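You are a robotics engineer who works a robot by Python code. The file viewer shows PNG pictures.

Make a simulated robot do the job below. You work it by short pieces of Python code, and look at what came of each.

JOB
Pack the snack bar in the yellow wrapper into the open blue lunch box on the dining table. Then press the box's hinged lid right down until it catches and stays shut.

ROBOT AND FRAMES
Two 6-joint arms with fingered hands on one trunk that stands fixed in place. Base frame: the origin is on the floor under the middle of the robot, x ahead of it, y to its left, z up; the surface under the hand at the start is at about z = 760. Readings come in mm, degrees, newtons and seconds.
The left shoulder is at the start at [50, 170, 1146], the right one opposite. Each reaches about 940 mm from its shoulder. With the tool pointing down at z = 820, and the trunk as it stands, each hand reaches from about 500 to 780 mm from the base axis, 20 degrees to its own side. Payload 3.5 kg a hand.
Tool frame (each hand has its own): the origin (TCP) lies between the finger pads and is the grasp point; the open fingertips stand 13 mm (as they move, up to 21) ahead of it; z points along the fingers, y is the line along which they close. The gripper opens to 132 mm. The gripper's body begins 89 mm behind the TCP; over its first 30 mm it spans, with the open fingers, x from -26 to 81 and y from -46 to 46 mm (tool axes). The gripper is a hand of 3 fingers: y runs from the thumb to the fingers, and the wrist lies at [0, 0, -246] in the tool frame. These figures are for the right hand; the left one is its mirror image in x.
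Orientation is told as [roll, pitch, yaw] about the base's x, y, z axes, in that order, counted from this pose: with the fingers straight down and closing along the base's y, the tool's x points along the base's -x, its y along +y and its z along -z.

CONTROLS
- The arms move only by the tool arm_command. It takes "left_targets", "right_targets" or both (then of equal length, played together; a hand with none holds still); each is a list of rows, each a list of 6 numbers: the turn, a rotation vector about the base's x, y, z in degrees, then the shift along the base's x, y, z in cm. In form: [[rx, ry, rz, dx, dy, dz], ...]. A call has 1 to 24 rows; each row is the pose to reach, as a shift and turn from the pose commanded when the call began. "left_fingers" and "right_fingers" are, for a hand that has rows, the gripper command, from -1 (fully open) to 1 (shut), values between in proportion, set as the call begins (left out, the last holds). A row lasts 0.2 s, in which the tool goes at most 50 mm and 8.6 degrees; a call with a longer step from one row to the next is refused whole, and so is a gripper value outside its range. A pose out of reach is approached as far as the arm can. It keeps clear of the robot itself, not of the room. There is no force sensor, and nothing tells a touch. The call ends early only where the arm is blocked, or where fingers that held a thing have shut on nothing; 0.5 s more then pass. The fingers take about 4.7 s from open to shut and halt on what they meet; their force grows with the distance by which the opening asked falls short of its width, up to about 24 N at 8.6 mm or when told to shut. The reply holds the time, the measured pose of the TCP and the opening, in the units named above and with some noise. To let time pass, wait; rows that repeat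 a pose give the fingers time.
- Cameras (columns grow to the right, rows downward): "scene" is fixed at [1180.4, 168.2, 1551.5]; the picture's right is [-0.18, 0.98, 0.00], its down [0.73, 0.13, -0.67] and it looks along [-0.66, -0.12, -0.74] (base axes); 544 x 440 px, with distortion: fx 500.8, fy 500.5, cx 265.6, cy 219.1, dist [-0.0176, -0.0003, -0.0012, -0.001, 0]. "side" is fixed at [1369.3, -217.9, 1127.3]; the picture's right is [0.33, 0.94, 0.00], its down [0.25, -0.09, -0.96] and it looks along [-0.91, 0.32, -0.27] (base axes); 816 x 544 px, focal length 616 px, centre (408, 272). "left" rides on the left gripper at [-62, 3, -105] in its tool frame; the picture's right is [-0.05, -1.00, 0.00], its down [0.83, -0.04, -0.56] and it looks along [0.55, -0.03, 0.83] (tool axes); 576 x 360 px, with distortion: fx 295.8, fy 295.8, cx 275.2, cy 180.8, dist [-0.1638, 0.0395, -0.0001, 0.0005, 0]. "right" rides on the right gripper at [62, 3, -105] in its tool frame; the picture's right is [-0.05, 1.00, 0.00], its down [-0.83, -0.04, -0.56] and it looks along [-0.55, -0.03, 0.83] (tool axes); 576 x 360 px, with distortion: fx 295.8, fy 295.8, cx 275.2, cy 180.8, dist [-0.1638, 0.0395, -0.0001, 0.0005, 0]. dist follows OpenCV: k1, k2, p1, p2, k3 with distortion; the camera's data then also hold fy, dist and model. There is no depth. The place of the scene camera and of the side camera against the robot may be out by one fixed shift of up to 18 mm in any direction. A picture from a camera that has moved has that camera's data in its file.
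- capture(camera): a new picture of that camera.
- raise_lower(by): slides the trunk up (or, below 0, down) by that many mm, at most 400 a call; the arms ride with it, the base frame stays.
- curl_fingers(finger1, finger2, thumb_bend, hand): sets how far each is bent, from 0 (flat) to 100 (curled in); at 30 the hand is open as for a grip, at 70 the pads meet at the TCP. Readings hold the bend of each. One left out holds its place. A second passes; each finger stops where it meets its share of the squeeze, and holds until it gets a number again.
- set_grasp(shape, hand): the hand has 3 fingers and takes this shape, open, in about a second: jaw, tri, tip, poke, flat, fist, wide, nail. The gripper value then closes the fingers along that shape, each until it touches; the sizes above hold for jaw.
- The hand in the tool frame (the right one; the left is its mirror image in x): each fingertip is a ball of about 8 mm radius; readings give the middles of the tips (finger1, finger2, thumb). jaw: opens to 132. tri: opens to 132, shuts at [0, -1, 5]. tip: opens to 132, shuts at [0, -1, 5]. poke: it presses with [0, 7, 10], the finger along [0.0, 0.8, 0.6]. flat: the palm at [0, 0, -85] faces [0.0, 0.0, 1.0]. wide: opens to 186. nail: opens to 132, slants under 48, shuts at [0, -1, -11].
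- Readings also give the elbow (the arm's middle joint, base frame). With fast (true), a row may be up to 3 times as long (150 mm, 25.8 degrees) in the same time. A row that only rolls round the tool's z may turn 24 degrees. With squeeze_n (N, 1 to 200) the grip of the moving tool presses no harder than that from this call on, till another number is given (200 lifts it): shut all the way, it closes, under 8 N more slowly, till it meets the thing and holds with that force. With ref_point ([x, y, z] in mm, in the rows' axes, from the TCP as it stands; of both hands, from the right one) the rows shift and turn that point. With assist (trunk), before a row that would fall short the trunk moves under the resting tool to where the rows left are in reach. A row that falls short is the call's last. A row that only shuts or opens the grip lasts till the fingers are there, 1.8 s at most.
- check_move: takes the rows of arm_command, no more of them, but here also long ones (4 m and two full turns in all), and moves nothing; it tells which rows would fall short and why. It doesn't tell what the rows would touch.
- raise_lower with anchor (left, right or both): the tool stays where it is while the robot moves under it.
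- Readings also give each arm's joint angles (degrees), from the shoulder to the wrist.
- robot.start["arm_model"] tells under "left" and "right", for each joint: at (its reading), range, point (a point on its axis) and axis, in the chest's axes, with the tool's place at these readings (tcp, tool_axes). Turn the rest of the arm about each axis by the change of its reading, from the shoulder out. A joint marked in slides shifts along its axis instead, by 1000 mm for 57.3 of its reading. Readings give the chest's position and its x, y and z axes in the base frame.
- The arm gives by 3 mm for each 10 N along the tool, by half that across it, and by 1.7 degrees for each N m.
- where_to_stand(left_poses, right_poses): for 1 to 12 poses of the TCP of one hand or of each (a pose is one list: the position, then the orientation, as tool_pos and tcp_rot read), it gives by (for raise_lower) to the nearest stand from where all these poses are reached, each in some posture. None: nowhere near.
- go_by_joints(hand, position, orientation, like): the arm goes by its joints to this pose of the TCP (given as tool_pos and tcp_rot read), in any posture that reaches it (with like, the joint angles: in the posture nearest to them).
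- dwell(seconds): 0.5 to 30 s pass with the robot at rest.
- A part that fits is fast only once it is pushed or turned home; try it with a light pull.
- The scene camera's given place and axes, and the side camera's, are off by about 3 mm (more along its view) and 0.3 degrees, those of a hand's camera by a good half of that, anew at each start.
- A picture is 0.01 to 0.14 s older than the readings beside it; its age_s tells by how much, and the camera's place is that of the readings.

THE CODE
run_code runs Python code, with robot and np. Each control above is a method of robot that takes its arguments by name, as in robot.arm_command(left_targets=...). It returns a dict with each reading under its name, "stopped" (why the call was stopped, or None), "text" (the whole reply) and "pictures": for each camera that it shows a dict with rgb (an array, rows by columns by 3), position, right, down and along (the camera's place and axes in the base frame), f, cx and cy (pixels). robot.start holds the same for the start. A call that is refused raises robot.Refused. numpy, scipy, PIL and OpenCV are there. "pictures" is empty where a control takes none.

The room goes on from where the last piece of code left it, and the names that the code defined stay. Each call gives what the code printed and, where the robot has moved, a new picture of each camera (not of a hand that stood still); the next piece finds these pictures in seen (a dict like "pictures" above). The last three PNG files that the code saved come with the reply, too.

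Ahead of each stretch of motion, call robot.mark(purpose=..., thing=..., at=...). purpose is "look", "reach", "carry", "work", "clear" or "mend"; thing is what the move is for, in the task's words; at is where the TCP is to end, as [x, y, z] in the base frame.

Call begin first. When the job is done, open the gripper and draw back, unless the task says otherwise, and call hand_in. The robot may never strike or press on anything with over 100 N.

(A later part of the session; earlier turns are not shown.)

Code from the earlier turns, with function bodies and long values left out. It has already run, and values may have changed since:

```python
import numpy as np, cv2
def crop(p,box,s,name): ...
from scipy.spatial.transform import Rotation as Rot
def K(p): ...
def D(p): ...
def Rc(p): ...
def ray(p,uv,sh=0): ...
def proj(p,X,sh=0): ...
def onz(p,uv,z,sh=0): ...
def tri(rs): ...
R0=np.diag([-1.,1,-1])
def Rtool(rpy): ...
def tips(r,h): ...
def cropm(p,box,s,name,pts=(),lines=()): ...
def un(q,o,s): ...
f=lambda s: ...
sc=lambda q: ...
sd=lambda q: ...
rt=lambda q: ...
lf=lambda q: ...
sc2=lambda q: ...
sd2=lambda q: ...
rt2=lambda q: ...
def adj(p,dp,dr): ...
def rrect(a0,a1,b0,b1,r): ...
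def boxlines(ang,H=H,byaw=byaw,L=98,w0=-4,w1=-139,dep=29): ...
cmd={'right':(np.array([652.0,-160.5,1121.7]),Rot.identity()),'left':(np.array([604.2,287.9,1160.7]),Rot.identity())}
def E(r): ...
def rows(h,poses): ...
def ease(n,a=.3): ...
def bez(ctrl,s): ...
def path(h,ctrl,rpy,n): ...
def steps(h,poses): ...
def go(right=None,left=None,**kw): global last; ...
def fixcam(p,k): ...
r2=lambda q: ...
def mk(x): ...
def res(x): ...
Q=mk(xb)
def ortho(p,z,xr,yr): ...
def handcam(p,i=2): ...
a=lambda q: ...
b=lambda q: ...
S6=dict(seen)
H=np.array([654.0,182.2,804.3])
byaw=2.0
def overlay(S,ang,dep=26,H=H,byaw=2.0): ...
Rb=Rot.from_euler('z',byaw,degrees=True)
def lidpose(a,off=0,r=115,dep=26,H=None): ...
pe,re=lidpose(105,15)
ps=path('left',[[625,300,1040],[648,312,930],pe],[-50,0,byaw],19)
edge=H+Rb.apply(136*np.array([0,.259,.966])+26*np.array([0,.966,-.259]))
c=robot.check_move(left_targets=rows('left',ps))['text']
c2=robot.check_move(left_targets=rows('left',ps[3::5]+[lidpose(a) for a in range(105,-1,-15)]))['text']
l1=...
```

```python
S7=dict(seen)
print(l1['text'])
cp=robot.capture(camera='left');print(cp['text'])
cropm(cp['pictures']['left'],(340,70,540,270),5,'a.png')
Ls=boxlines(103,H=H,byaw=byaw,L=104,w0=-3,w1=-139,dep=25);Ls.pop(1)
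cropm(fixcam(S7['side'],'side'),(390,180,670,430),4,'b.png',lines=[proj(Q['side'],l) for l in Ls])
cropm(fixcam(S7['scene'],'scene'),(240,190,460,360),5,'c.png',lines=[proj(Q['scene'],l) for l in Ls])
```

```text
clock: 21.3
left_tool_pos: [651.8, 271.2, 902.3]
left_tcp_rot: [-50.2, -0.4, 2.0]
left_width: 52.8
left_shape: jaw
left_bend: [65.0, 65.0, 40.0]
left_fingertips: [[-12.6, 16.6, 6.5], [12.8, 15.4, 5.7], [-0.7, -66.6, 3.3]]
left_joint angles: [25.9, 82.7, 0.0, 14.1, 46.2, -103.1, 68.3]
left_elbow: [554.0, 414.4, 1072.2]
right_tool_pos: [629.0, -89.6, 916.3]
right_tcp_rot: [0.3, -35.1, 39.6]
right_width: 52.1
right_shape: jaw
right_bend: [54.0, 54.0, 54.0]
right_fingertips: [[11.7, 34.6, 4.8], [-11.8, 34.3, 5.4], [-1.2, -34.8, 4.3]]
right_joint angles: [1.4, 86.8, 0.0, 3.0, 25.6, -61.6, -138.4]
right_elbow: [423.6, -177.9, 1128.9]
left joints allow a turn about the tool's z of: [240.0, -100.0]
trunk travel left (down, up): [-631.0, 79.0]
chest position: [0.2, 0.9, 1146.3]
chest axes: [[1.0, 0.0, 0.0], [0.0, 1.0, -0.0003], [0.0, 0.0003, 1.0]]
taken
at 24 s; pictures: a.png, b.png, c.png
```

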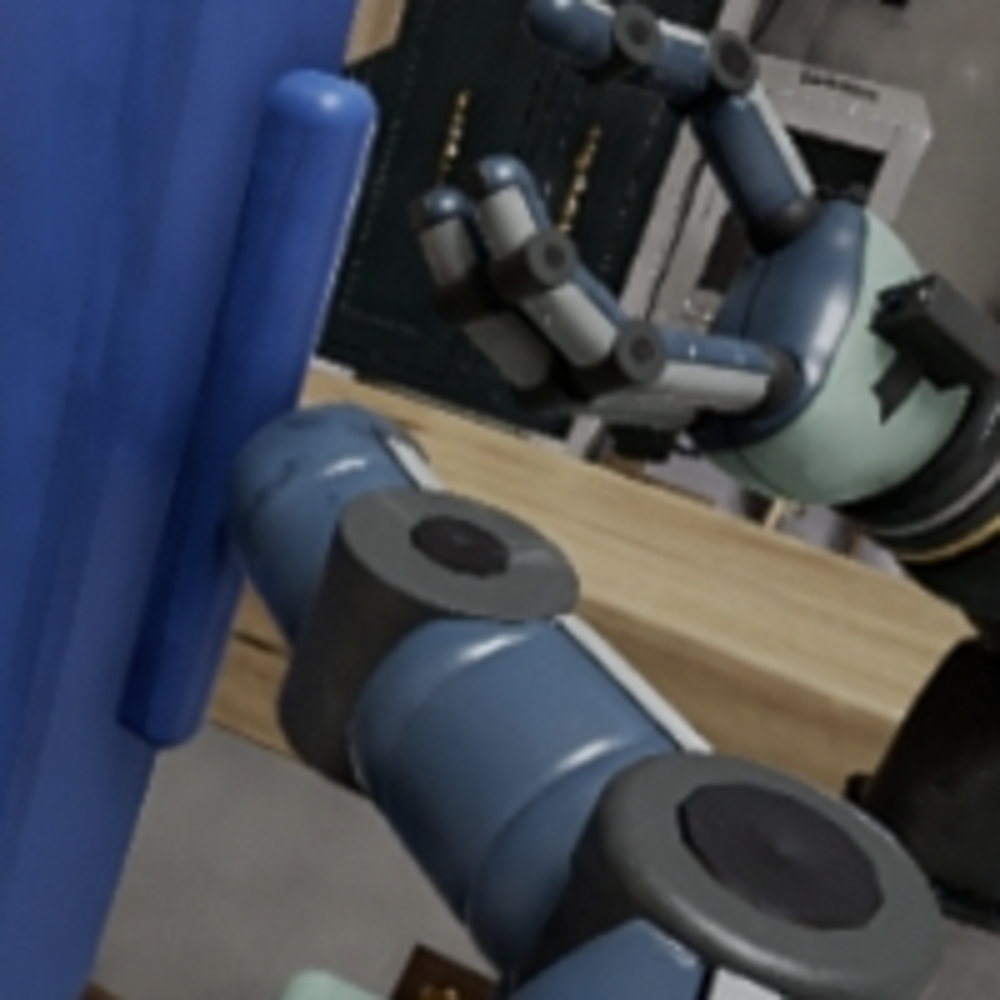

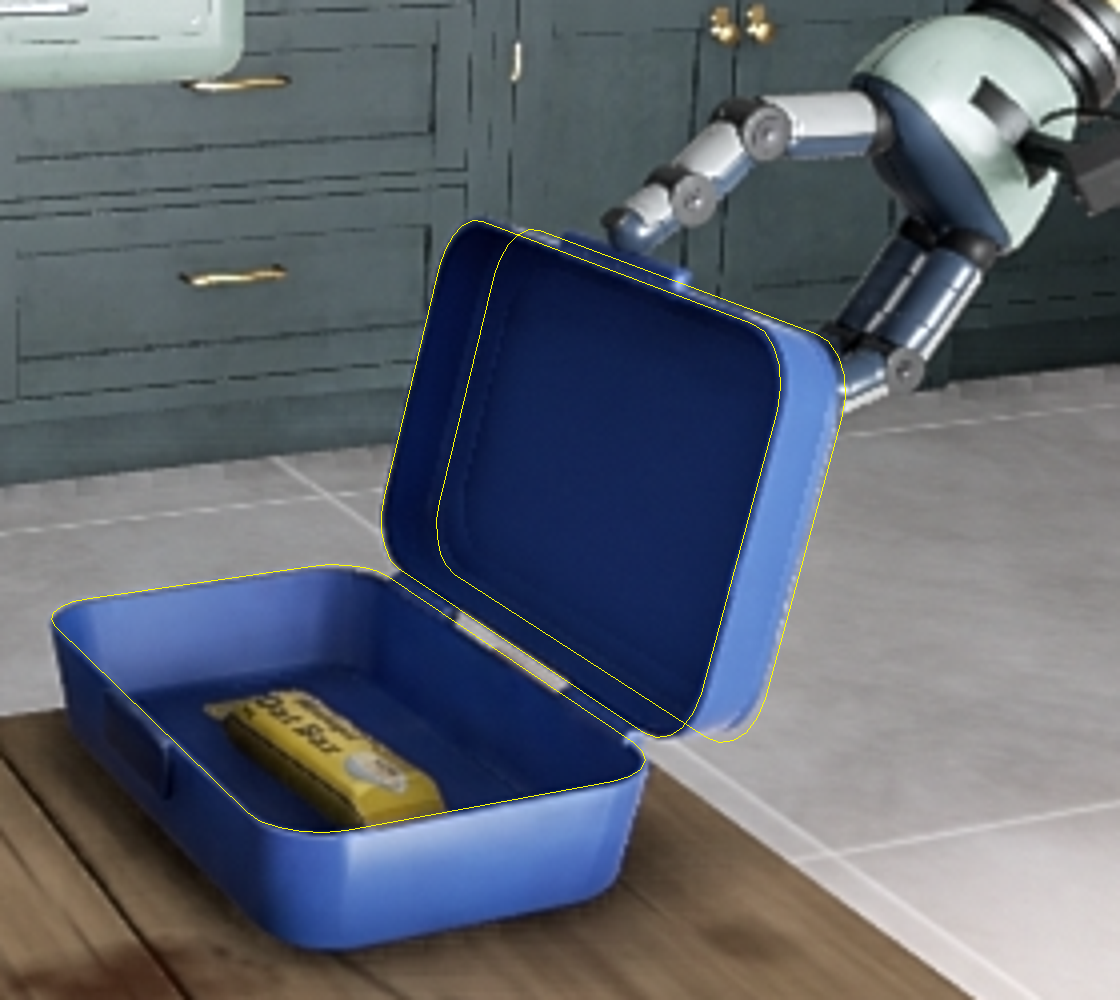

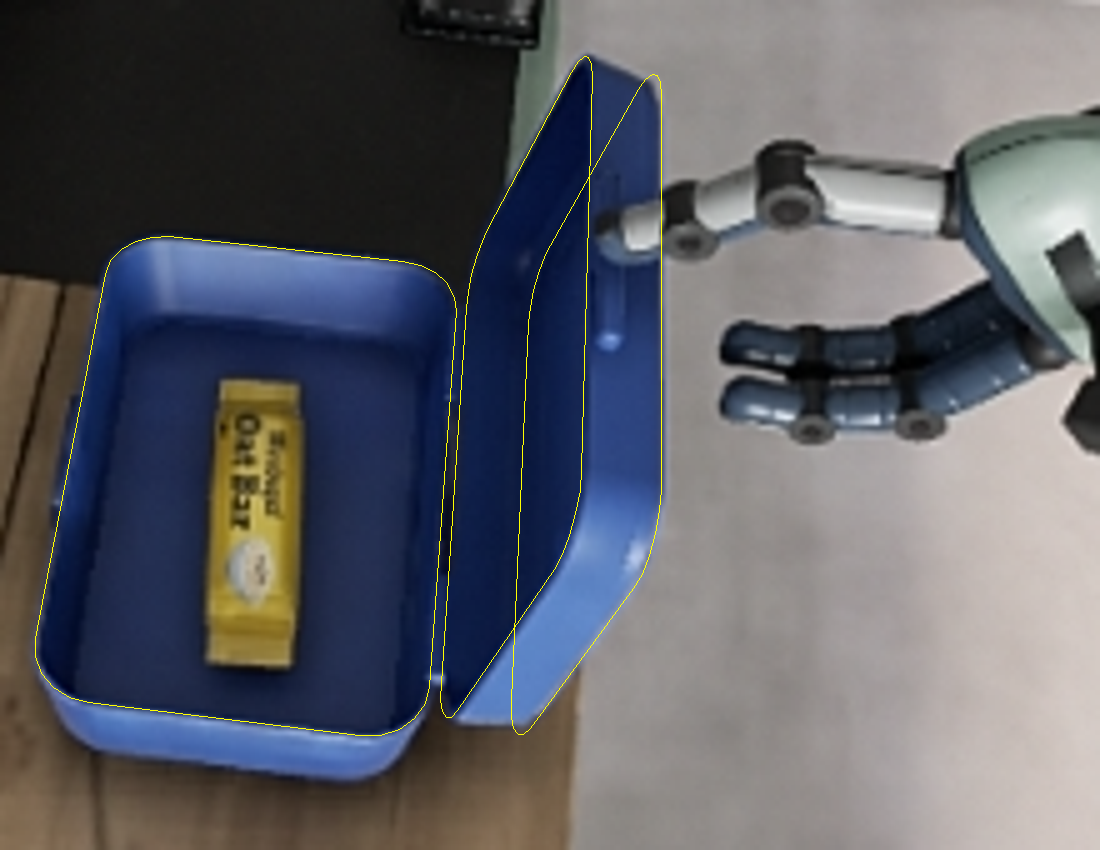

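```python
robot.mark(purpose='mend',thing="lunch box's hinged lid",at=list(map(float,cmd['left'][0])))
l2=robot.curl_fingers(thumb_bend=30,hand='left')
print(l2['stopped'],l2['left_tool_pos'],l2['left_tcp_rot'],l2['left_bend'],l2['left_fingertips'],tips(l2,'left'))
```

```text
None [651.9, 270.8, 901.8] [-49.7, -0.1, 2.0] [71.0, 71.0, 31.0] [[-11.7, 5.1, 4.0], [11.7, 5.3, 3.6], [-0.1, -76.7, 3.8]] [[663.6 271.5 895.3]
 [640.2 271.1 895.4]
 [653.7 218.3 957.8]]
at 26 s; pictures: scene, left, side
```

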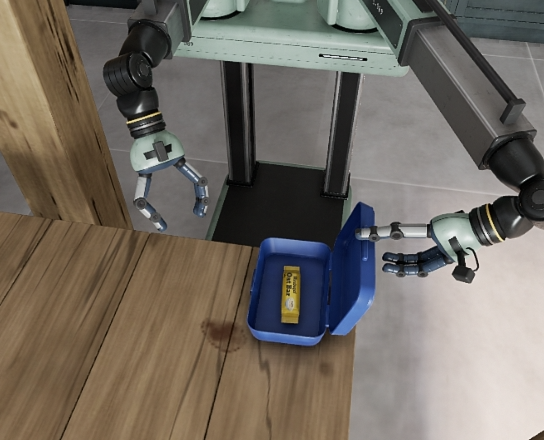

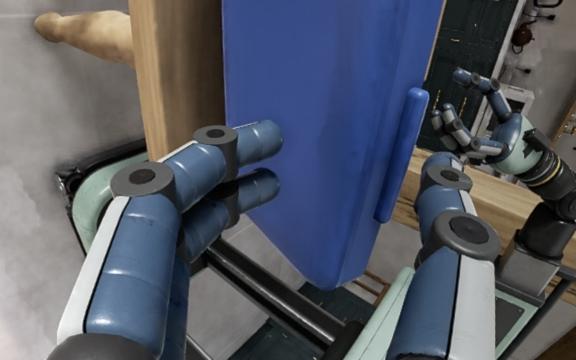

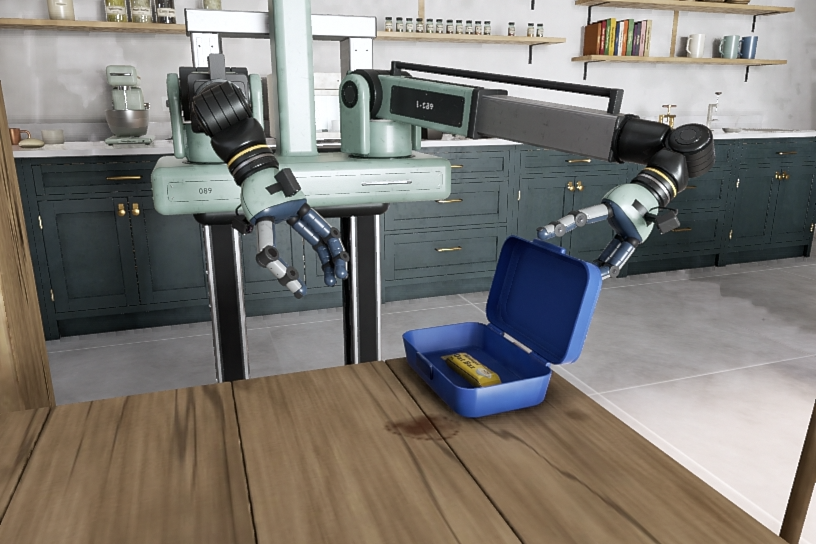

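```python
tipT=np.array([0,5.2,3.8])
def lidpose(a,off=0,r=118,dep=25.5):
    phi=max(0,a-10)*50/95;A=np.radians(a);R=E([-phi,0,byaw])
    p=r*np.array([0,-np.cos(A),np.sin(A)])+(dep+8+off)*np.array([0,np.sin(A),np.cos(A)])
    return H+Rb.apply(p)-R.as_matrix()@R0@tipT,R
# dense path: blend from the present pose into the arc
dense=[];p0=cmd['left'][0];pc,rc=lidpose(105,r=114)
for t in np.linspace(0,1,20)[:-1]: dense.append((p0+(pc-p0)*t,rc))
for a in np.linspace(105,10,300): dense.append(lidpose(a,r=118-4*np.exp(-(105-a)/10)))
Lc=np.r_[0,np.cumsum([np.linalg.norm(b[0]-a[0]) for a,b in zip(dense[:-1],dense[1:])])]
ps=[dense[int(np.argmin(abs(Lc-s*Lc[-1])))] for s in ease(18,.22)]
print(steps('left',ps))
for p,r in ps:
    th=p+r.as_matrix()@R0@np.array([0,-76.7,3.8]);print(p,'thumb',th,'radius',np.linalg.norm((th-H)[1:]).round())
c=robot.check_move(left_targets=rows('left',ps))['text'];print(c)
if c.startswith('every'):
    robot.mark(purpose='work',thing="lunch box's hinged lid",at=list(map(float,ps[-1][0])))
    l3=go(left=ps)
```

```text
(np.float64(16.763812241687816), np.float64(4.013377926421405))
[651.  266.8 901.2] thumb [652.9 214.6 957.5] radius 157.0
[651.3 260.  904.4] thumb [653.1 207.8 960.8] radius 159.0
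[651.7 249.1 909.6] thumb [653.5 196.9 965.9] radius 162.0
[652.1 236.1 917.7] thumb [654.  181.9 972. ] radius 168.0
[652.6 221.8 925.1] thumb [654.6 164.  975.6] radius 172.0
[653.2 206.4 929.9] thumb [655.3 145.4 976.4] radius 176.0
[653.7 190.6 932.4] thumb [655.9 126.5 974.7] radius 179.0
[654.3 174.5 932.7] thumb [656.6 107.8 970.6] radius 182.0
[654.8 157.9 930.8] thumb [657.3  88.7 964. ] radius 185.0
[655.4 142.3 926.9] thumb [657.9  71.  955.4] radius 188.0
[655.9 127.4 921.1] thumb [658.5  54.3 944.7] radius 190.0
[656.4 113.3 913.4] thumb [659.   38.8 932. ] radius 192.0
[656.9  99.7 903.6] thumb [659.5  24.1 916.9] radius 194.0
[657.3  88.  892.5] thumb [660.   11.7 900.8] radius 196.0
[657.6  78.2 880.7] thumb [660.3   1.6 884.1] radius 197.0
[657.9  71.7 870.8] thumb [660.5  -5.1 870.4] radius 199.0
[658.   68.3 864.7] thumb [660.7  -8.4 862. ] radius 199.0
[658.   66.7 861.6] thumb [660.7 -10.  857.8] radius 199.0
every row is in reach
left fingertips at the last pose, as now bent (base frame): [[670.0, 72.0, 859.0], [646.0, 71.0, 859.0], [661.0, -11.0, 859.0]]
left cmd [658.   66.7 861.6] at [658.5, 65.7, 863.2] [0.1, 0.1, 1.8] w 69.2 
 tips [[-11.7, 5.1, 4.0], [11.7, 5.3, 3.6], [0.1, -78.0, 3.5]] [[670.0, 71.2, 859.2], [646.6, 70.6, 859.6], [660.8, -12.3, 859.6]] 
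 joints [-9.7, 86.7, 0.0, 11.4, 0.0, -86.8, 101.5]
stopped None chest [0.5, 0.4, 1146.2] t 30.5
at 30 s; pictures: scene, left, side
```

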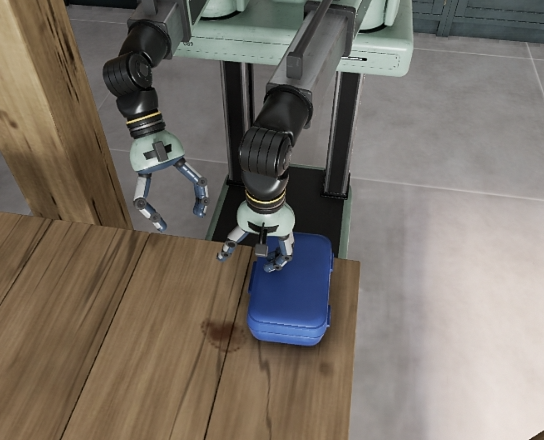

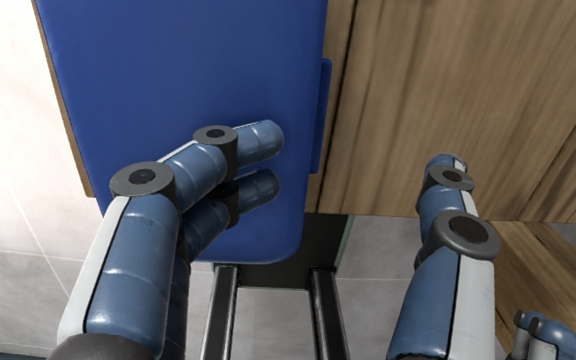

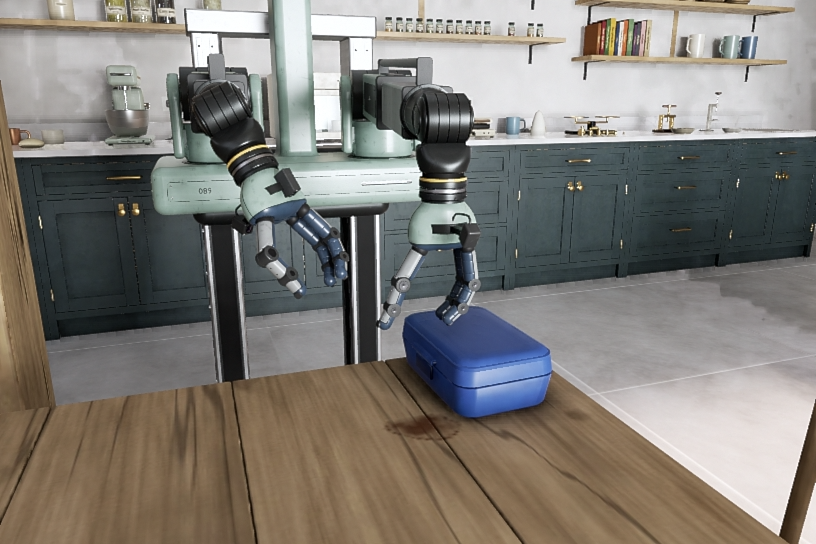

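```python
def snap(n=4):
    S={}
    for k in['side','right','scene','left']:
        ims=[robot.capture(camera=k)['pictures'][k] for _ in range(n if k in('side','right') else 1)]
        p=dict(ims[-1]);p['rgb']=np.mean([i['rgb'] for i in ims],0).round().astype(np.uint8);S[k]=p
    return S
def bright(p,g=.65):
    q=dict(p);q['rgb']=(255*(p['rgb']/255.)**g).astype(np.uint8);return q
S8=snap()
cropm(bright(S8['side']),(390,295,565,425),7,'a.png')
cropm(bright(S8['right']),(290,0,540,190),5,'b.png')
Ls=boxlines(1,H=H,byaw=byaw,L=104,w0=-3,w1=-139,dep=25);Ls.pop(1)
cropm(bright(S8['side']),(390,295,565,425),7,'c.png',lines=[proj(Q['side'],l) for l in Ls])
```

```text
at 30 s; pictures: a.png, b.png, c.png
```

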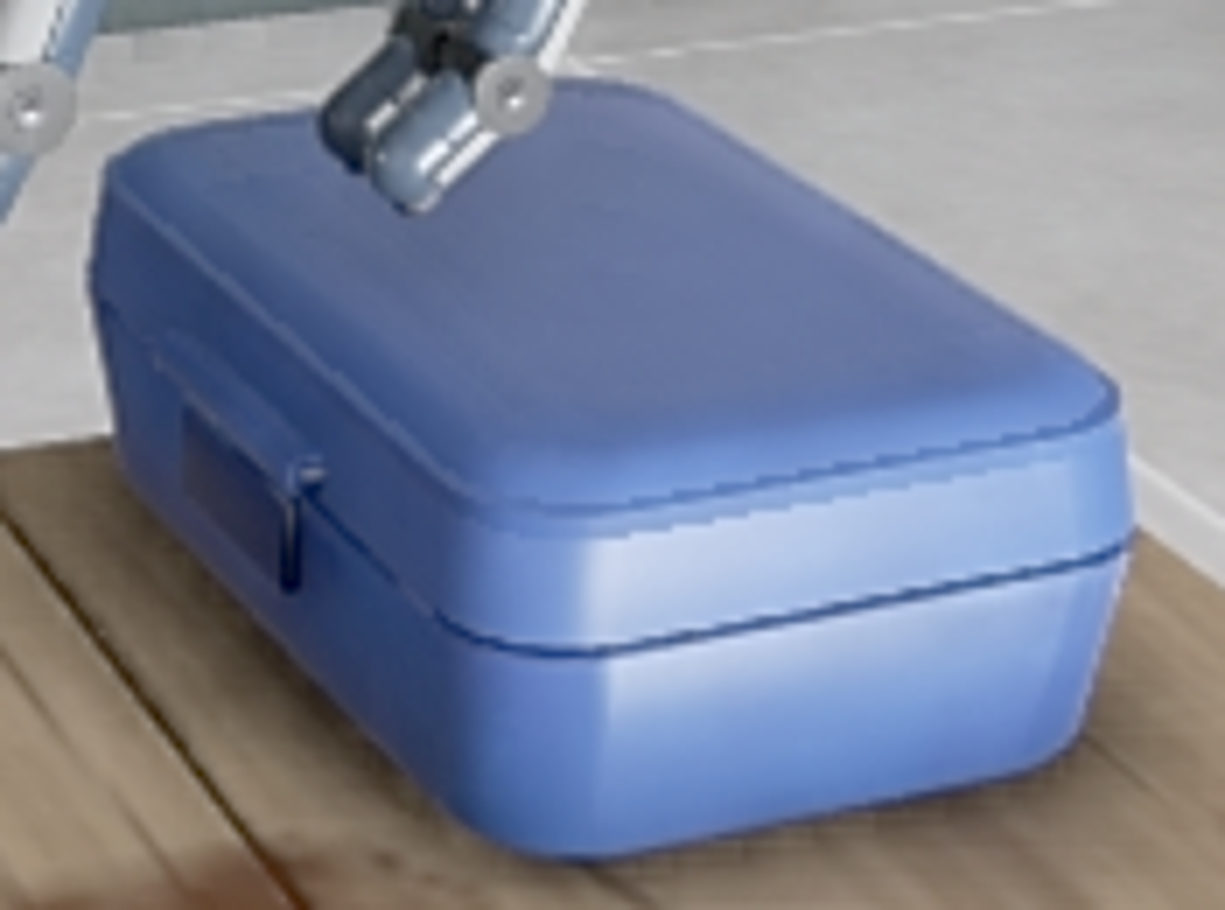

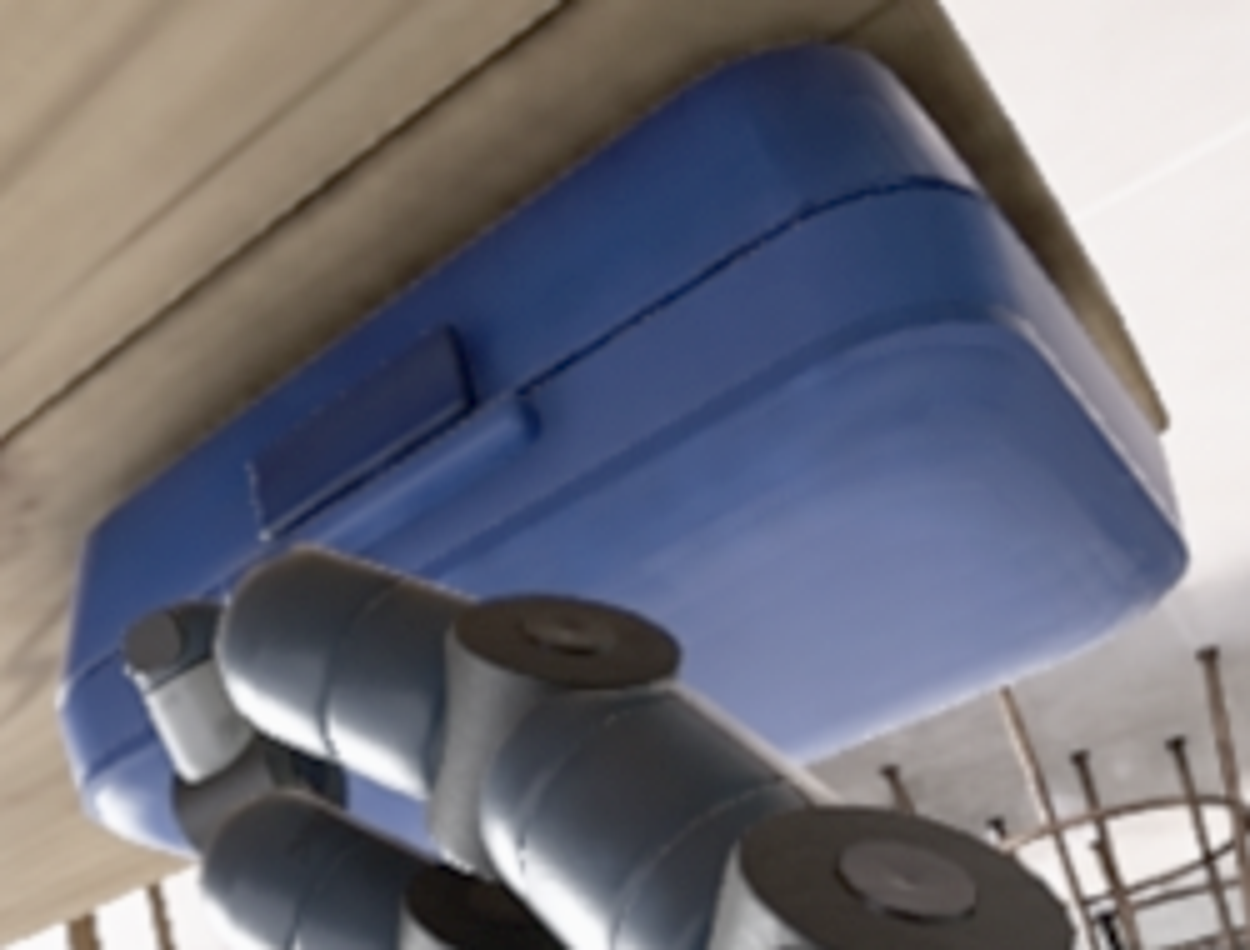

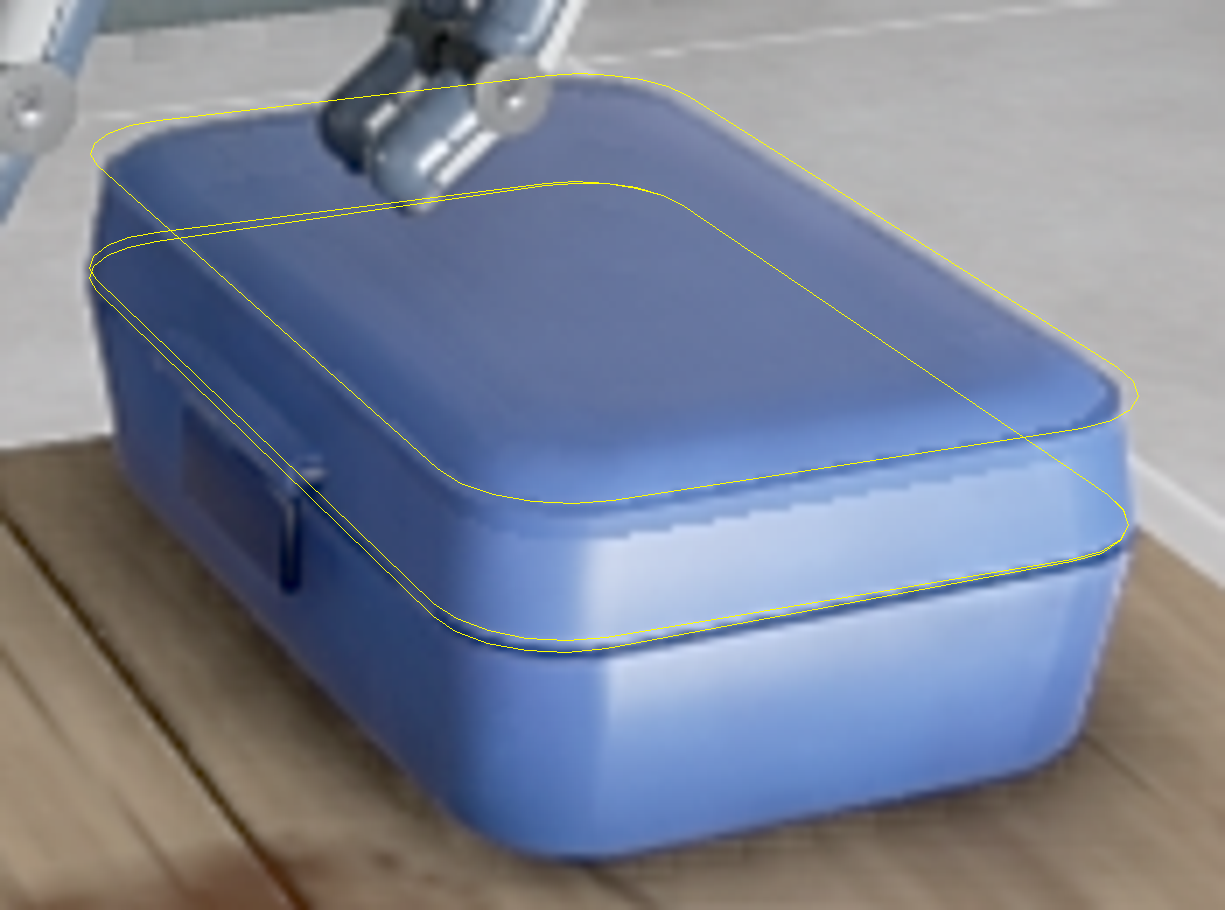

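```python
R=E([0,0,byaw])
ps=[(np.array(p),R) for p in[[658,64,856],[658,62,849],[658,61,843],[658,61,839],[658,61,836],[658,61,833.5],[658,61,832]]]
robot.mark(purpose='work',thing="lunch box's hinged lid",at=[658,61,841])
l4=go(left=ps);print(l4['left_bend'])
S9=snap()
cropm(bright(S9['side']),(390,295,565,425),7,'a.png')
cropm(bright(S9['right']),(290,0,540,190),5,'b.png')
```

```text
left cmd [658.  61. 832.] at [658.6, 64.2, 844.7] [0.3, -0.3, 1.9] w 66.9 
 tips [[-12.3, 3.0, 2.6], [12.1, 2.8, 1.8], [0.1, -78.0, 3.5]] [[670.8, 67.6, 842.2], [646.4, 66.6, 842.9], [661.1, -13.7, 840.8]] 
 joints [-10.1, 84.9, 0.0, 11.5, -0.4, -84.8, 102.0]
stopped None chest [-1.4, 0.5, 1145.4] t 32.1
[73.0, 73.0, 30.0]
at 32 s; pictures: scene, left, side, a.png, b.png
```

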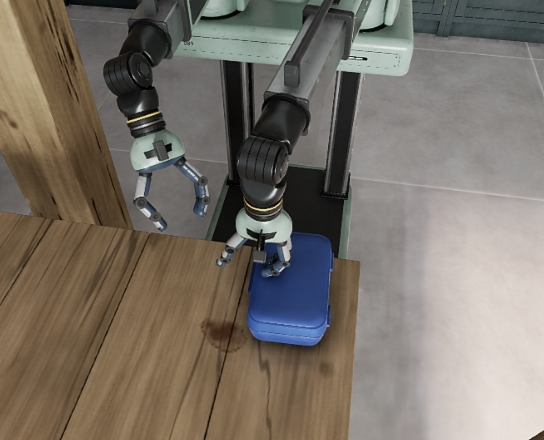

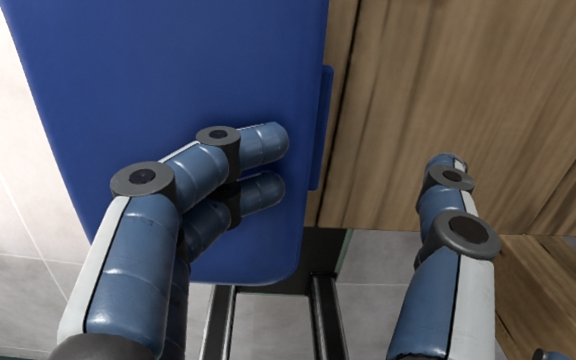

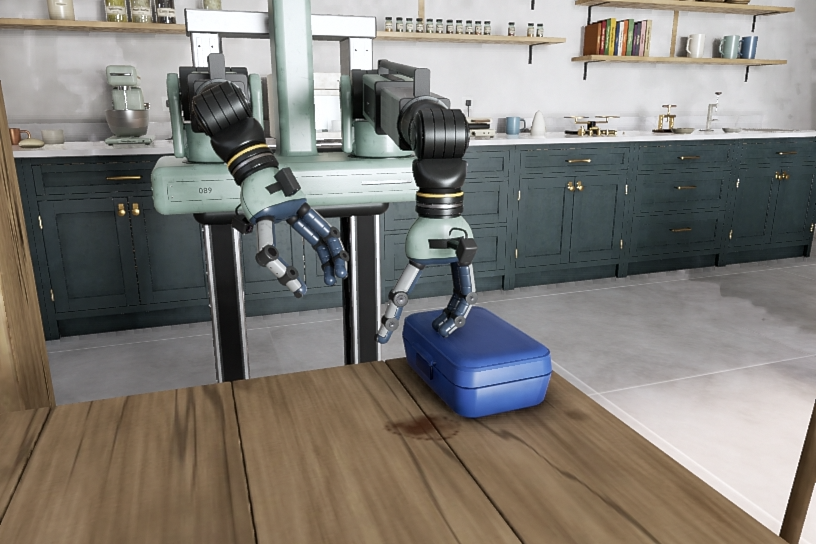

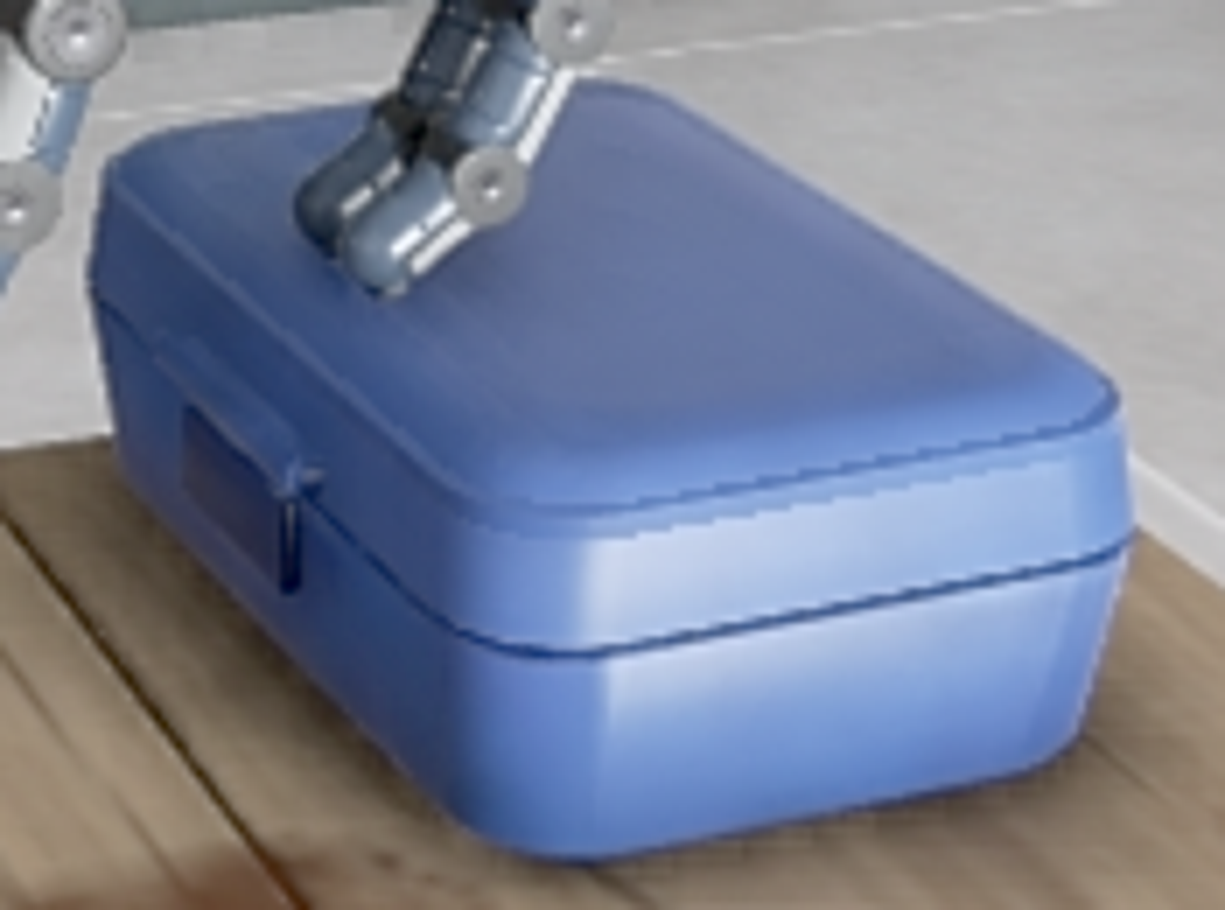

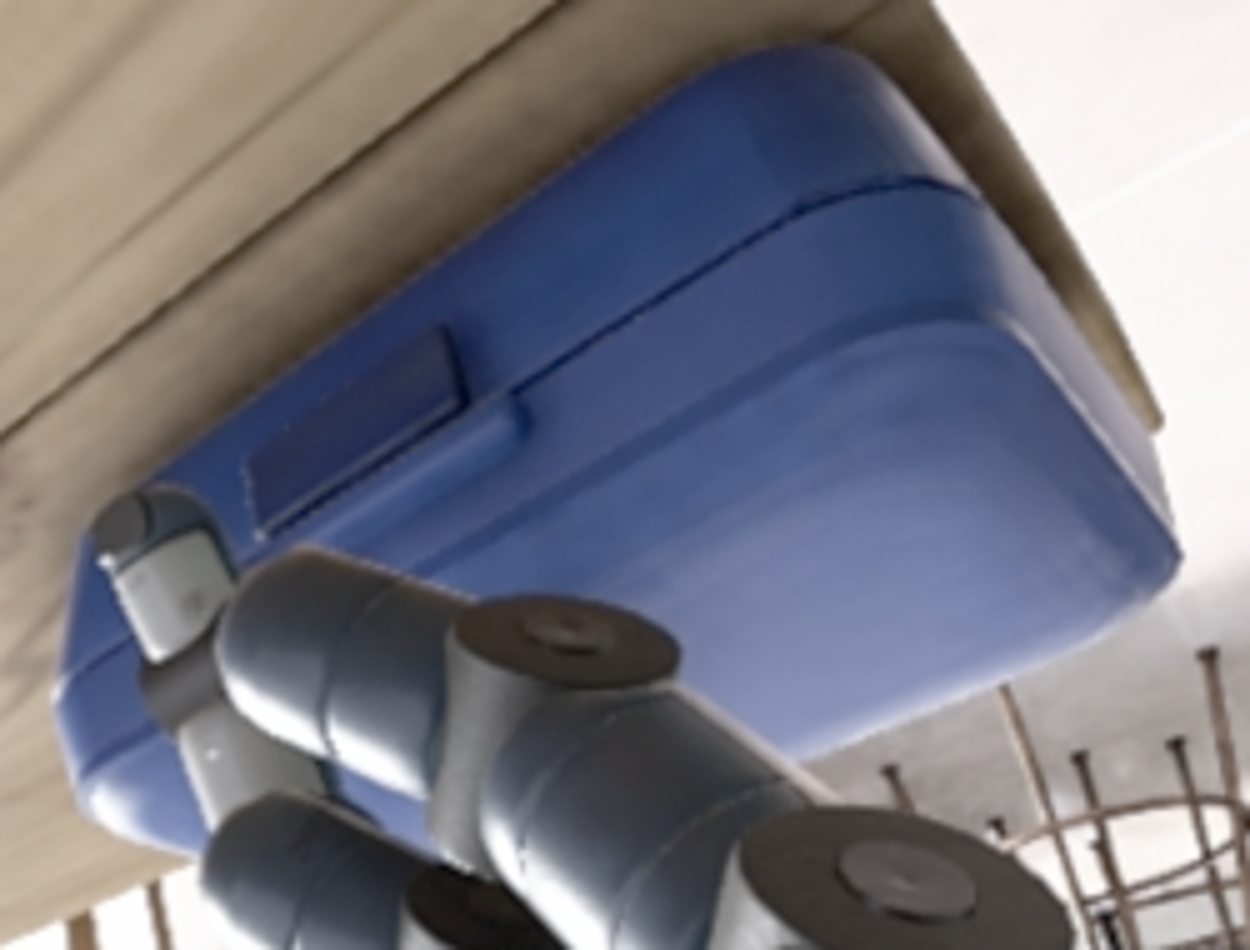

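```python
def gray(S): return S['side']['rgb'].astype(np.float32).mean(2)
def shift(A,B,box):
    x0,y0,x1,y1=box
    hp=lambda g:(lambda l:cv2.GaussianBlur(l,(0,0),.8)-cv2.GaussianBlur(l,(0,0),3))(np.log(g+5))
    a,b=hp(A),hp(B)
    from scipy.ndimage import map_coordinates
    ys,xs=np.mgrid[y0:y1,x0:x1]
    ds=np.arange(-2,2,.02);e=[np.corrcoef(map_coordinates(b,[ys+d,xs],order=3).ravel(),a[y0:y1,x0:x1].ravel())[0,1] for d in ds]
    return round(float(ds[np.argmax(e)]),2)
regs={'lid front':(462,364,490,376),'lid rear':(525,352,548,364),'lid far front':(408,309,430,320),'seam front':(460,383,490,394),'seam rear':(525,371,548,383),'base':(462,410,500,422)}
print({k:shift(gray(S8),gray(S9),b) for k,b in regs.items()})
def seam(S):
    g=S['side']['rgb'][...,2].astype(float);out=[]
    for x0 in range(480,545,8):
        w=[]
        for x in range(x0,x0+8):
            yc=int(round(388-(x-478)*.195));y=yc-3+np.argmin(g[yc-3:yc+4,x]);c=g[y-3:y+4,x];bg=np.linspace(c[0],c[-1],7);w.append(np.sum(1-c/bg))
        out.append(round(float(np.mean(w)),2))
    return out
print(seam(S8));print(seam(S9))
```

```text
{'lid front': 0.08, 'lid rear': -0.02, 'lid far front': 0.06, 'seam front': 0.1, 'seam rear': 0.0, 'base': 0.06}
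[0.82, 0.75, 0.73, 0.78, 0.77, 0.76, 0.67, 0.67, 0.69]
[0.81, 0.82, 0.79, 0.79, 0.76, 0.76, 0.67, 0.66, 0.56]
at 32 s; pictures: none, as the robot has not moved
```

```python
robot.mark(purpose='work',thing="lunch box's hinged lid",at=[658,63,843])
l5=go(left=[(np.array(p),R) for p in[[658,61.5,829.5],[658,62,827.5]]]);print(l5['left_bend'])
S10=snap()
print({k:shift(gray(S8),gray(S10),b) for k,b in regs.items()});print(seam(S10))
```

```text
left cmd [658.   62.  827.5] at [659.3, 64.3, 843.9] [0.3, -0.4, 2.0] w 65.4 
 tips [[-12.2, 1.0, 1.3], [12.7, 1.1, 1.2], [0.1, -78.0, 3.5]] [[671.5, 65.7, 842.7], [646.6, 65.0, 842.6], [661.9, -13.6, 840.0]] 
 joints [-10.0, 84.8, 0.0, 11.5, -0.4, -84.6, 101.9]
stopped None chest [-1.3, 1.3, 1146.1] t 32.8
[74.0, 74.0, 30.0]
{'lid front': 0.0, 'lid rear': -0.38, 'lid far front': 0.0, 'seam front': 0.08, 'seam rear': -0.32, 'base': 0.02}
[0.76, 0.85, 0.81, 0.79, 0.82, 0.64, 0.72, 0.72, 0.66]
at 33 s; pictures: scene, side
```

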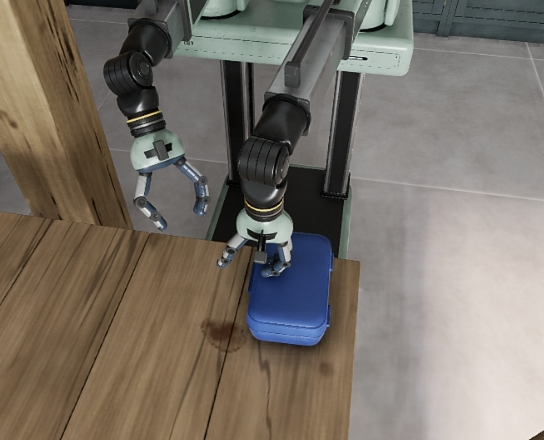

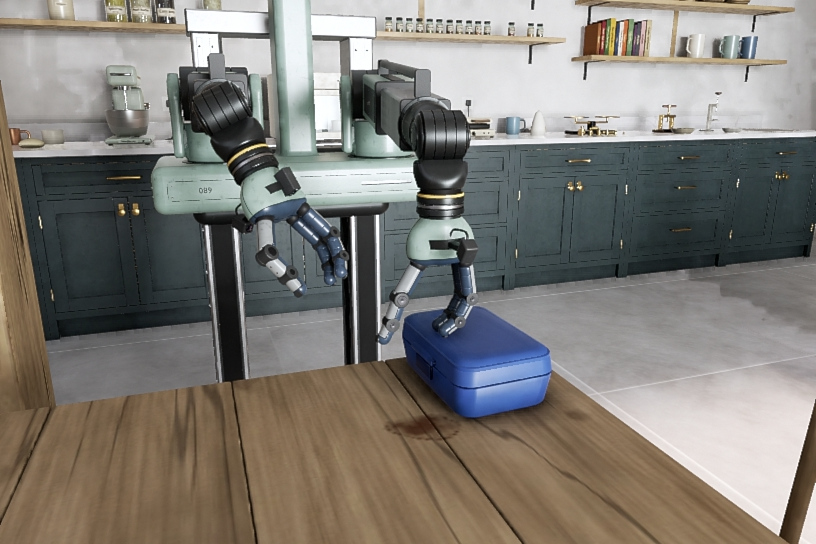

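```python
robot.mark(purpose='clear',thing="lunch box's hinged lid",at=[620,190,1000])
go(left=[(np.array(p),R) for p in[[658,62.5,835],[658,63,847],[658,63,862]]])
ps=path('left',[[655,68,950],[620,190,1000]],[0,0,byaw],10)
print(steps('left',ps))
l6=go(left=ps,left_fingers=-1)
S11=snap()
print({k:shift(gray(S9),gray(S11),b) for k,b in regs.items()});print(seam(S11))
cropm(bright(S11['side']),(390,295,565,425),7,'a.png')
cropm(bright(S11['right']),(290,0,540,190),5,'b.png')
```

```text
left cmd [658.  63. 862.] at [658.0, 62.7, 862.9] [0.0, -0.1, 1.8] w 68.6 
 tips [[-11.9, 5.0, 4.1], [12.0, 5.0, 4.1], [0.1, -78.0, 3.5]] [[669.7, 68.1, 858.8], [645.9, 67.3, 858.8], [660.4, -15.3, 859.4]] 
 joints [-10.1, 86.8, 0.0, 11.4, -0.1, -86.8, 102.0]
stopped None chest [-0.1, -0.6, 1143.8] t 34.0
(np.float64(27.136780332194057), np.float64(0.0))
left cmd [ 620.  190. 1000.] at [619.9, 189.7, 1000.9] [0.0, -0.1, 1.8] w 130.7 
 tips [[-12.7, 73.7, 5.8], [11.8, 74.4, 4.8], [0.3, -75.3, 4.2]] [[630.3, 263.8, 995.1], [605.8, 263.7, 996.1], [622.0, 114.4, 996.7]] 
 joints [1.9, 100.2, 0.0, 9.2, -0.1, -100.2, 90.0]
stopped None chest [-0.2, -0.3, 1143.9] t 36.4
{'lid front': -0.06, 'lid rear': -0.02, 'lid far front': -0.14, 'seam front': -0.04, 'seam rear': -0.02, 'base': -0.04}
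[0.79, 0.77, 0.73, 0.74, 0.79, 0.73, 0.69, 0.67, 0.67]
at 36 s; pictures: scene, left, side, a.png, b.png
```

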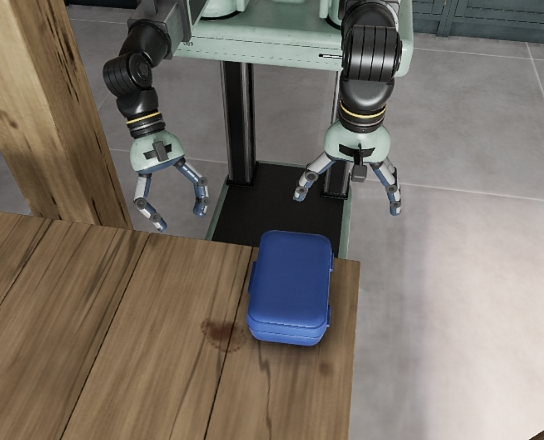

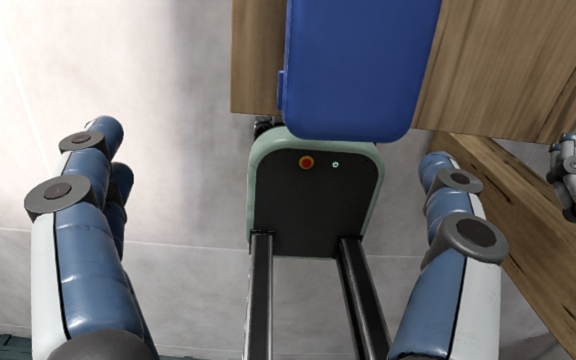

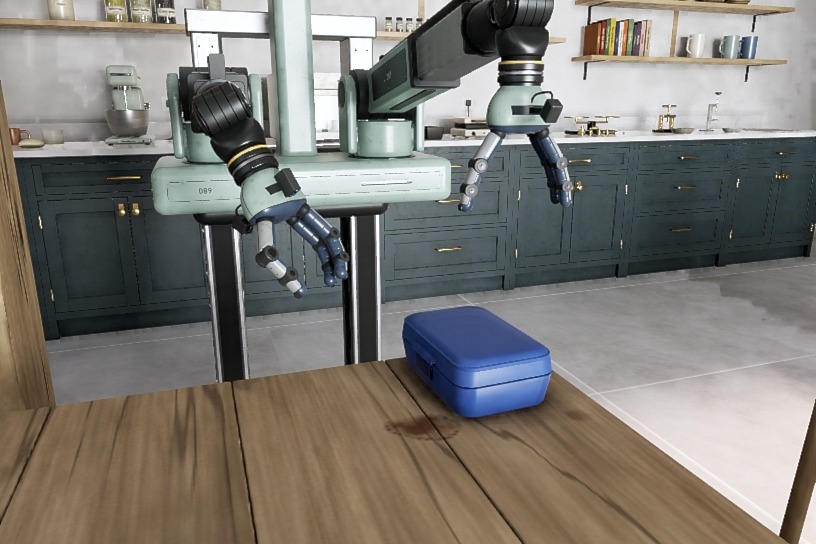

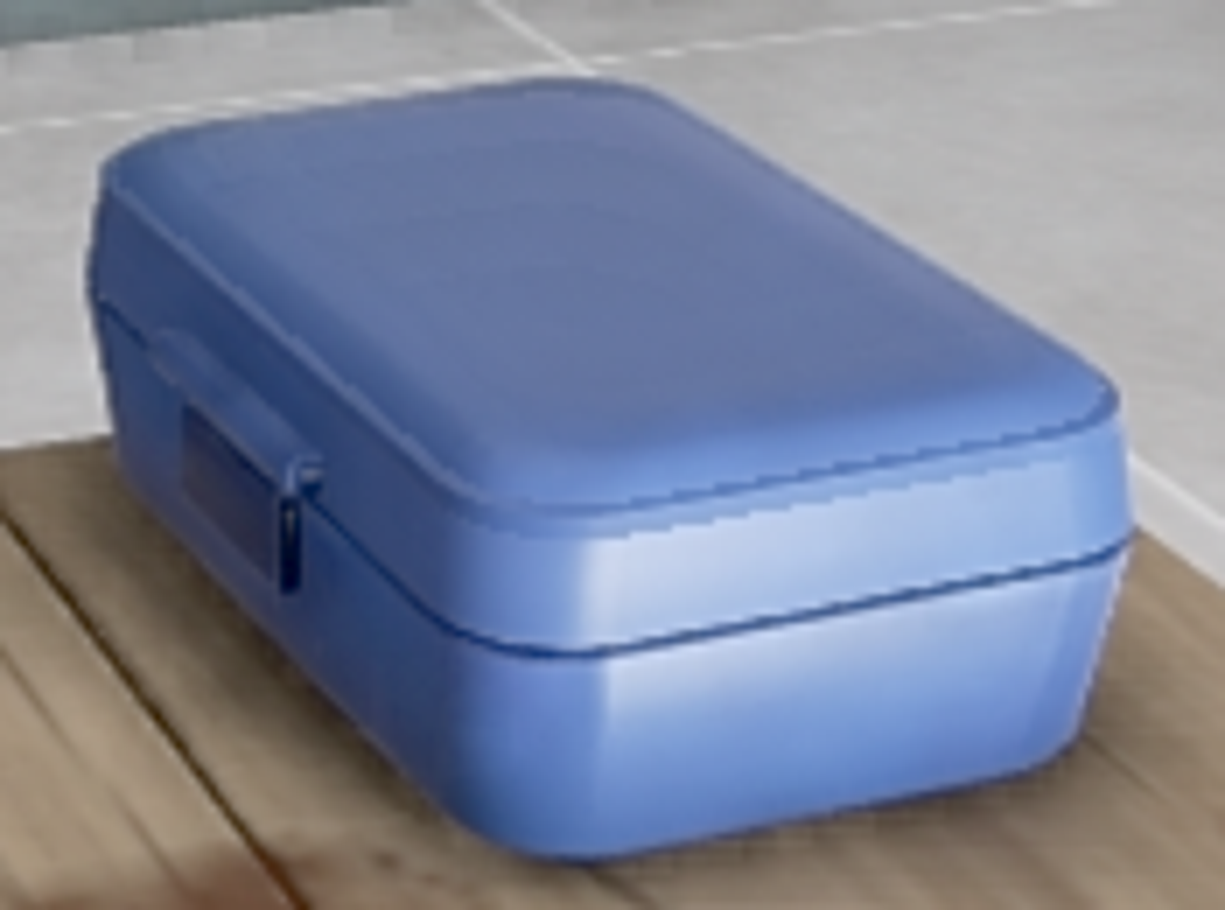

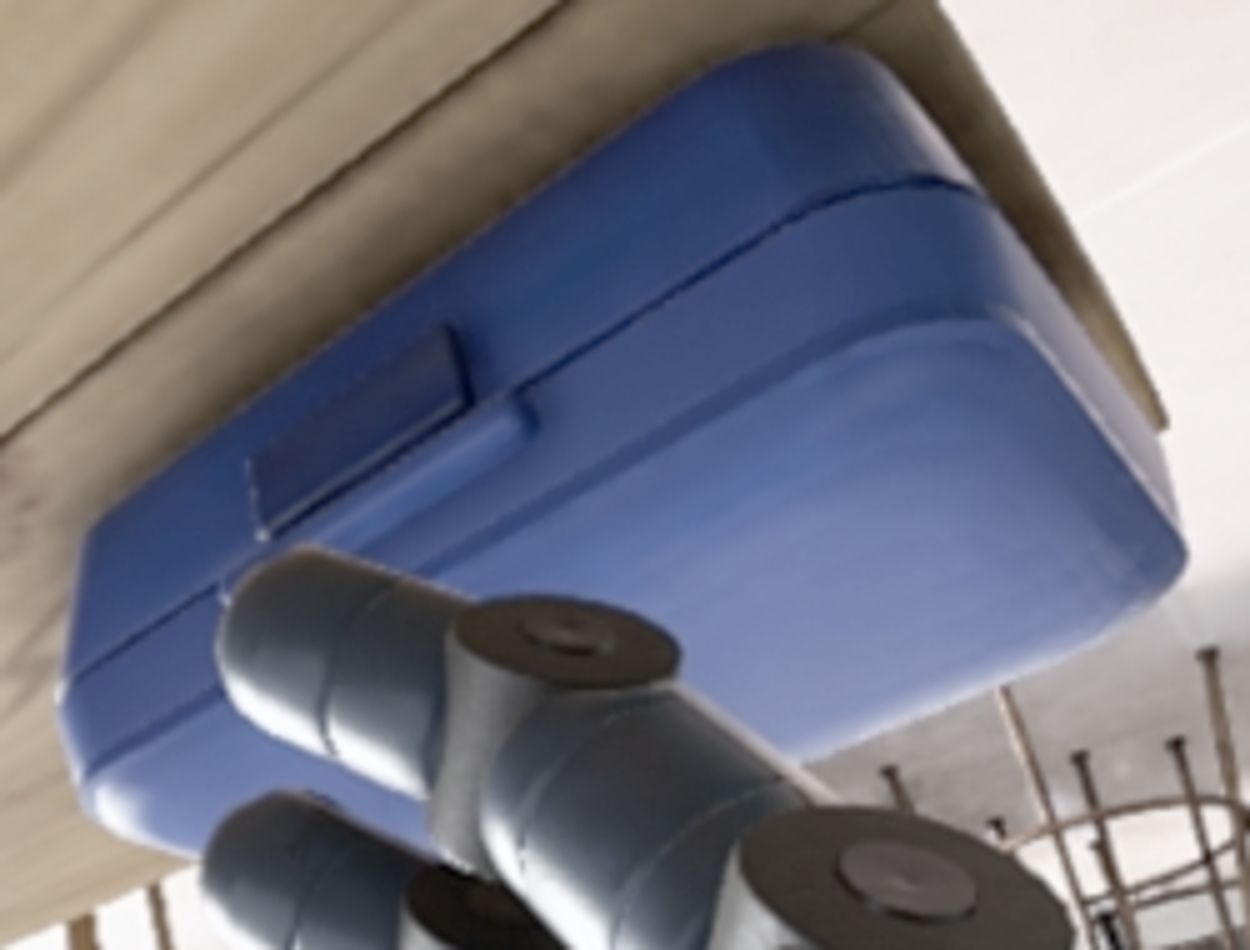

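Request:
hand_in()

```text
Handed in.
```

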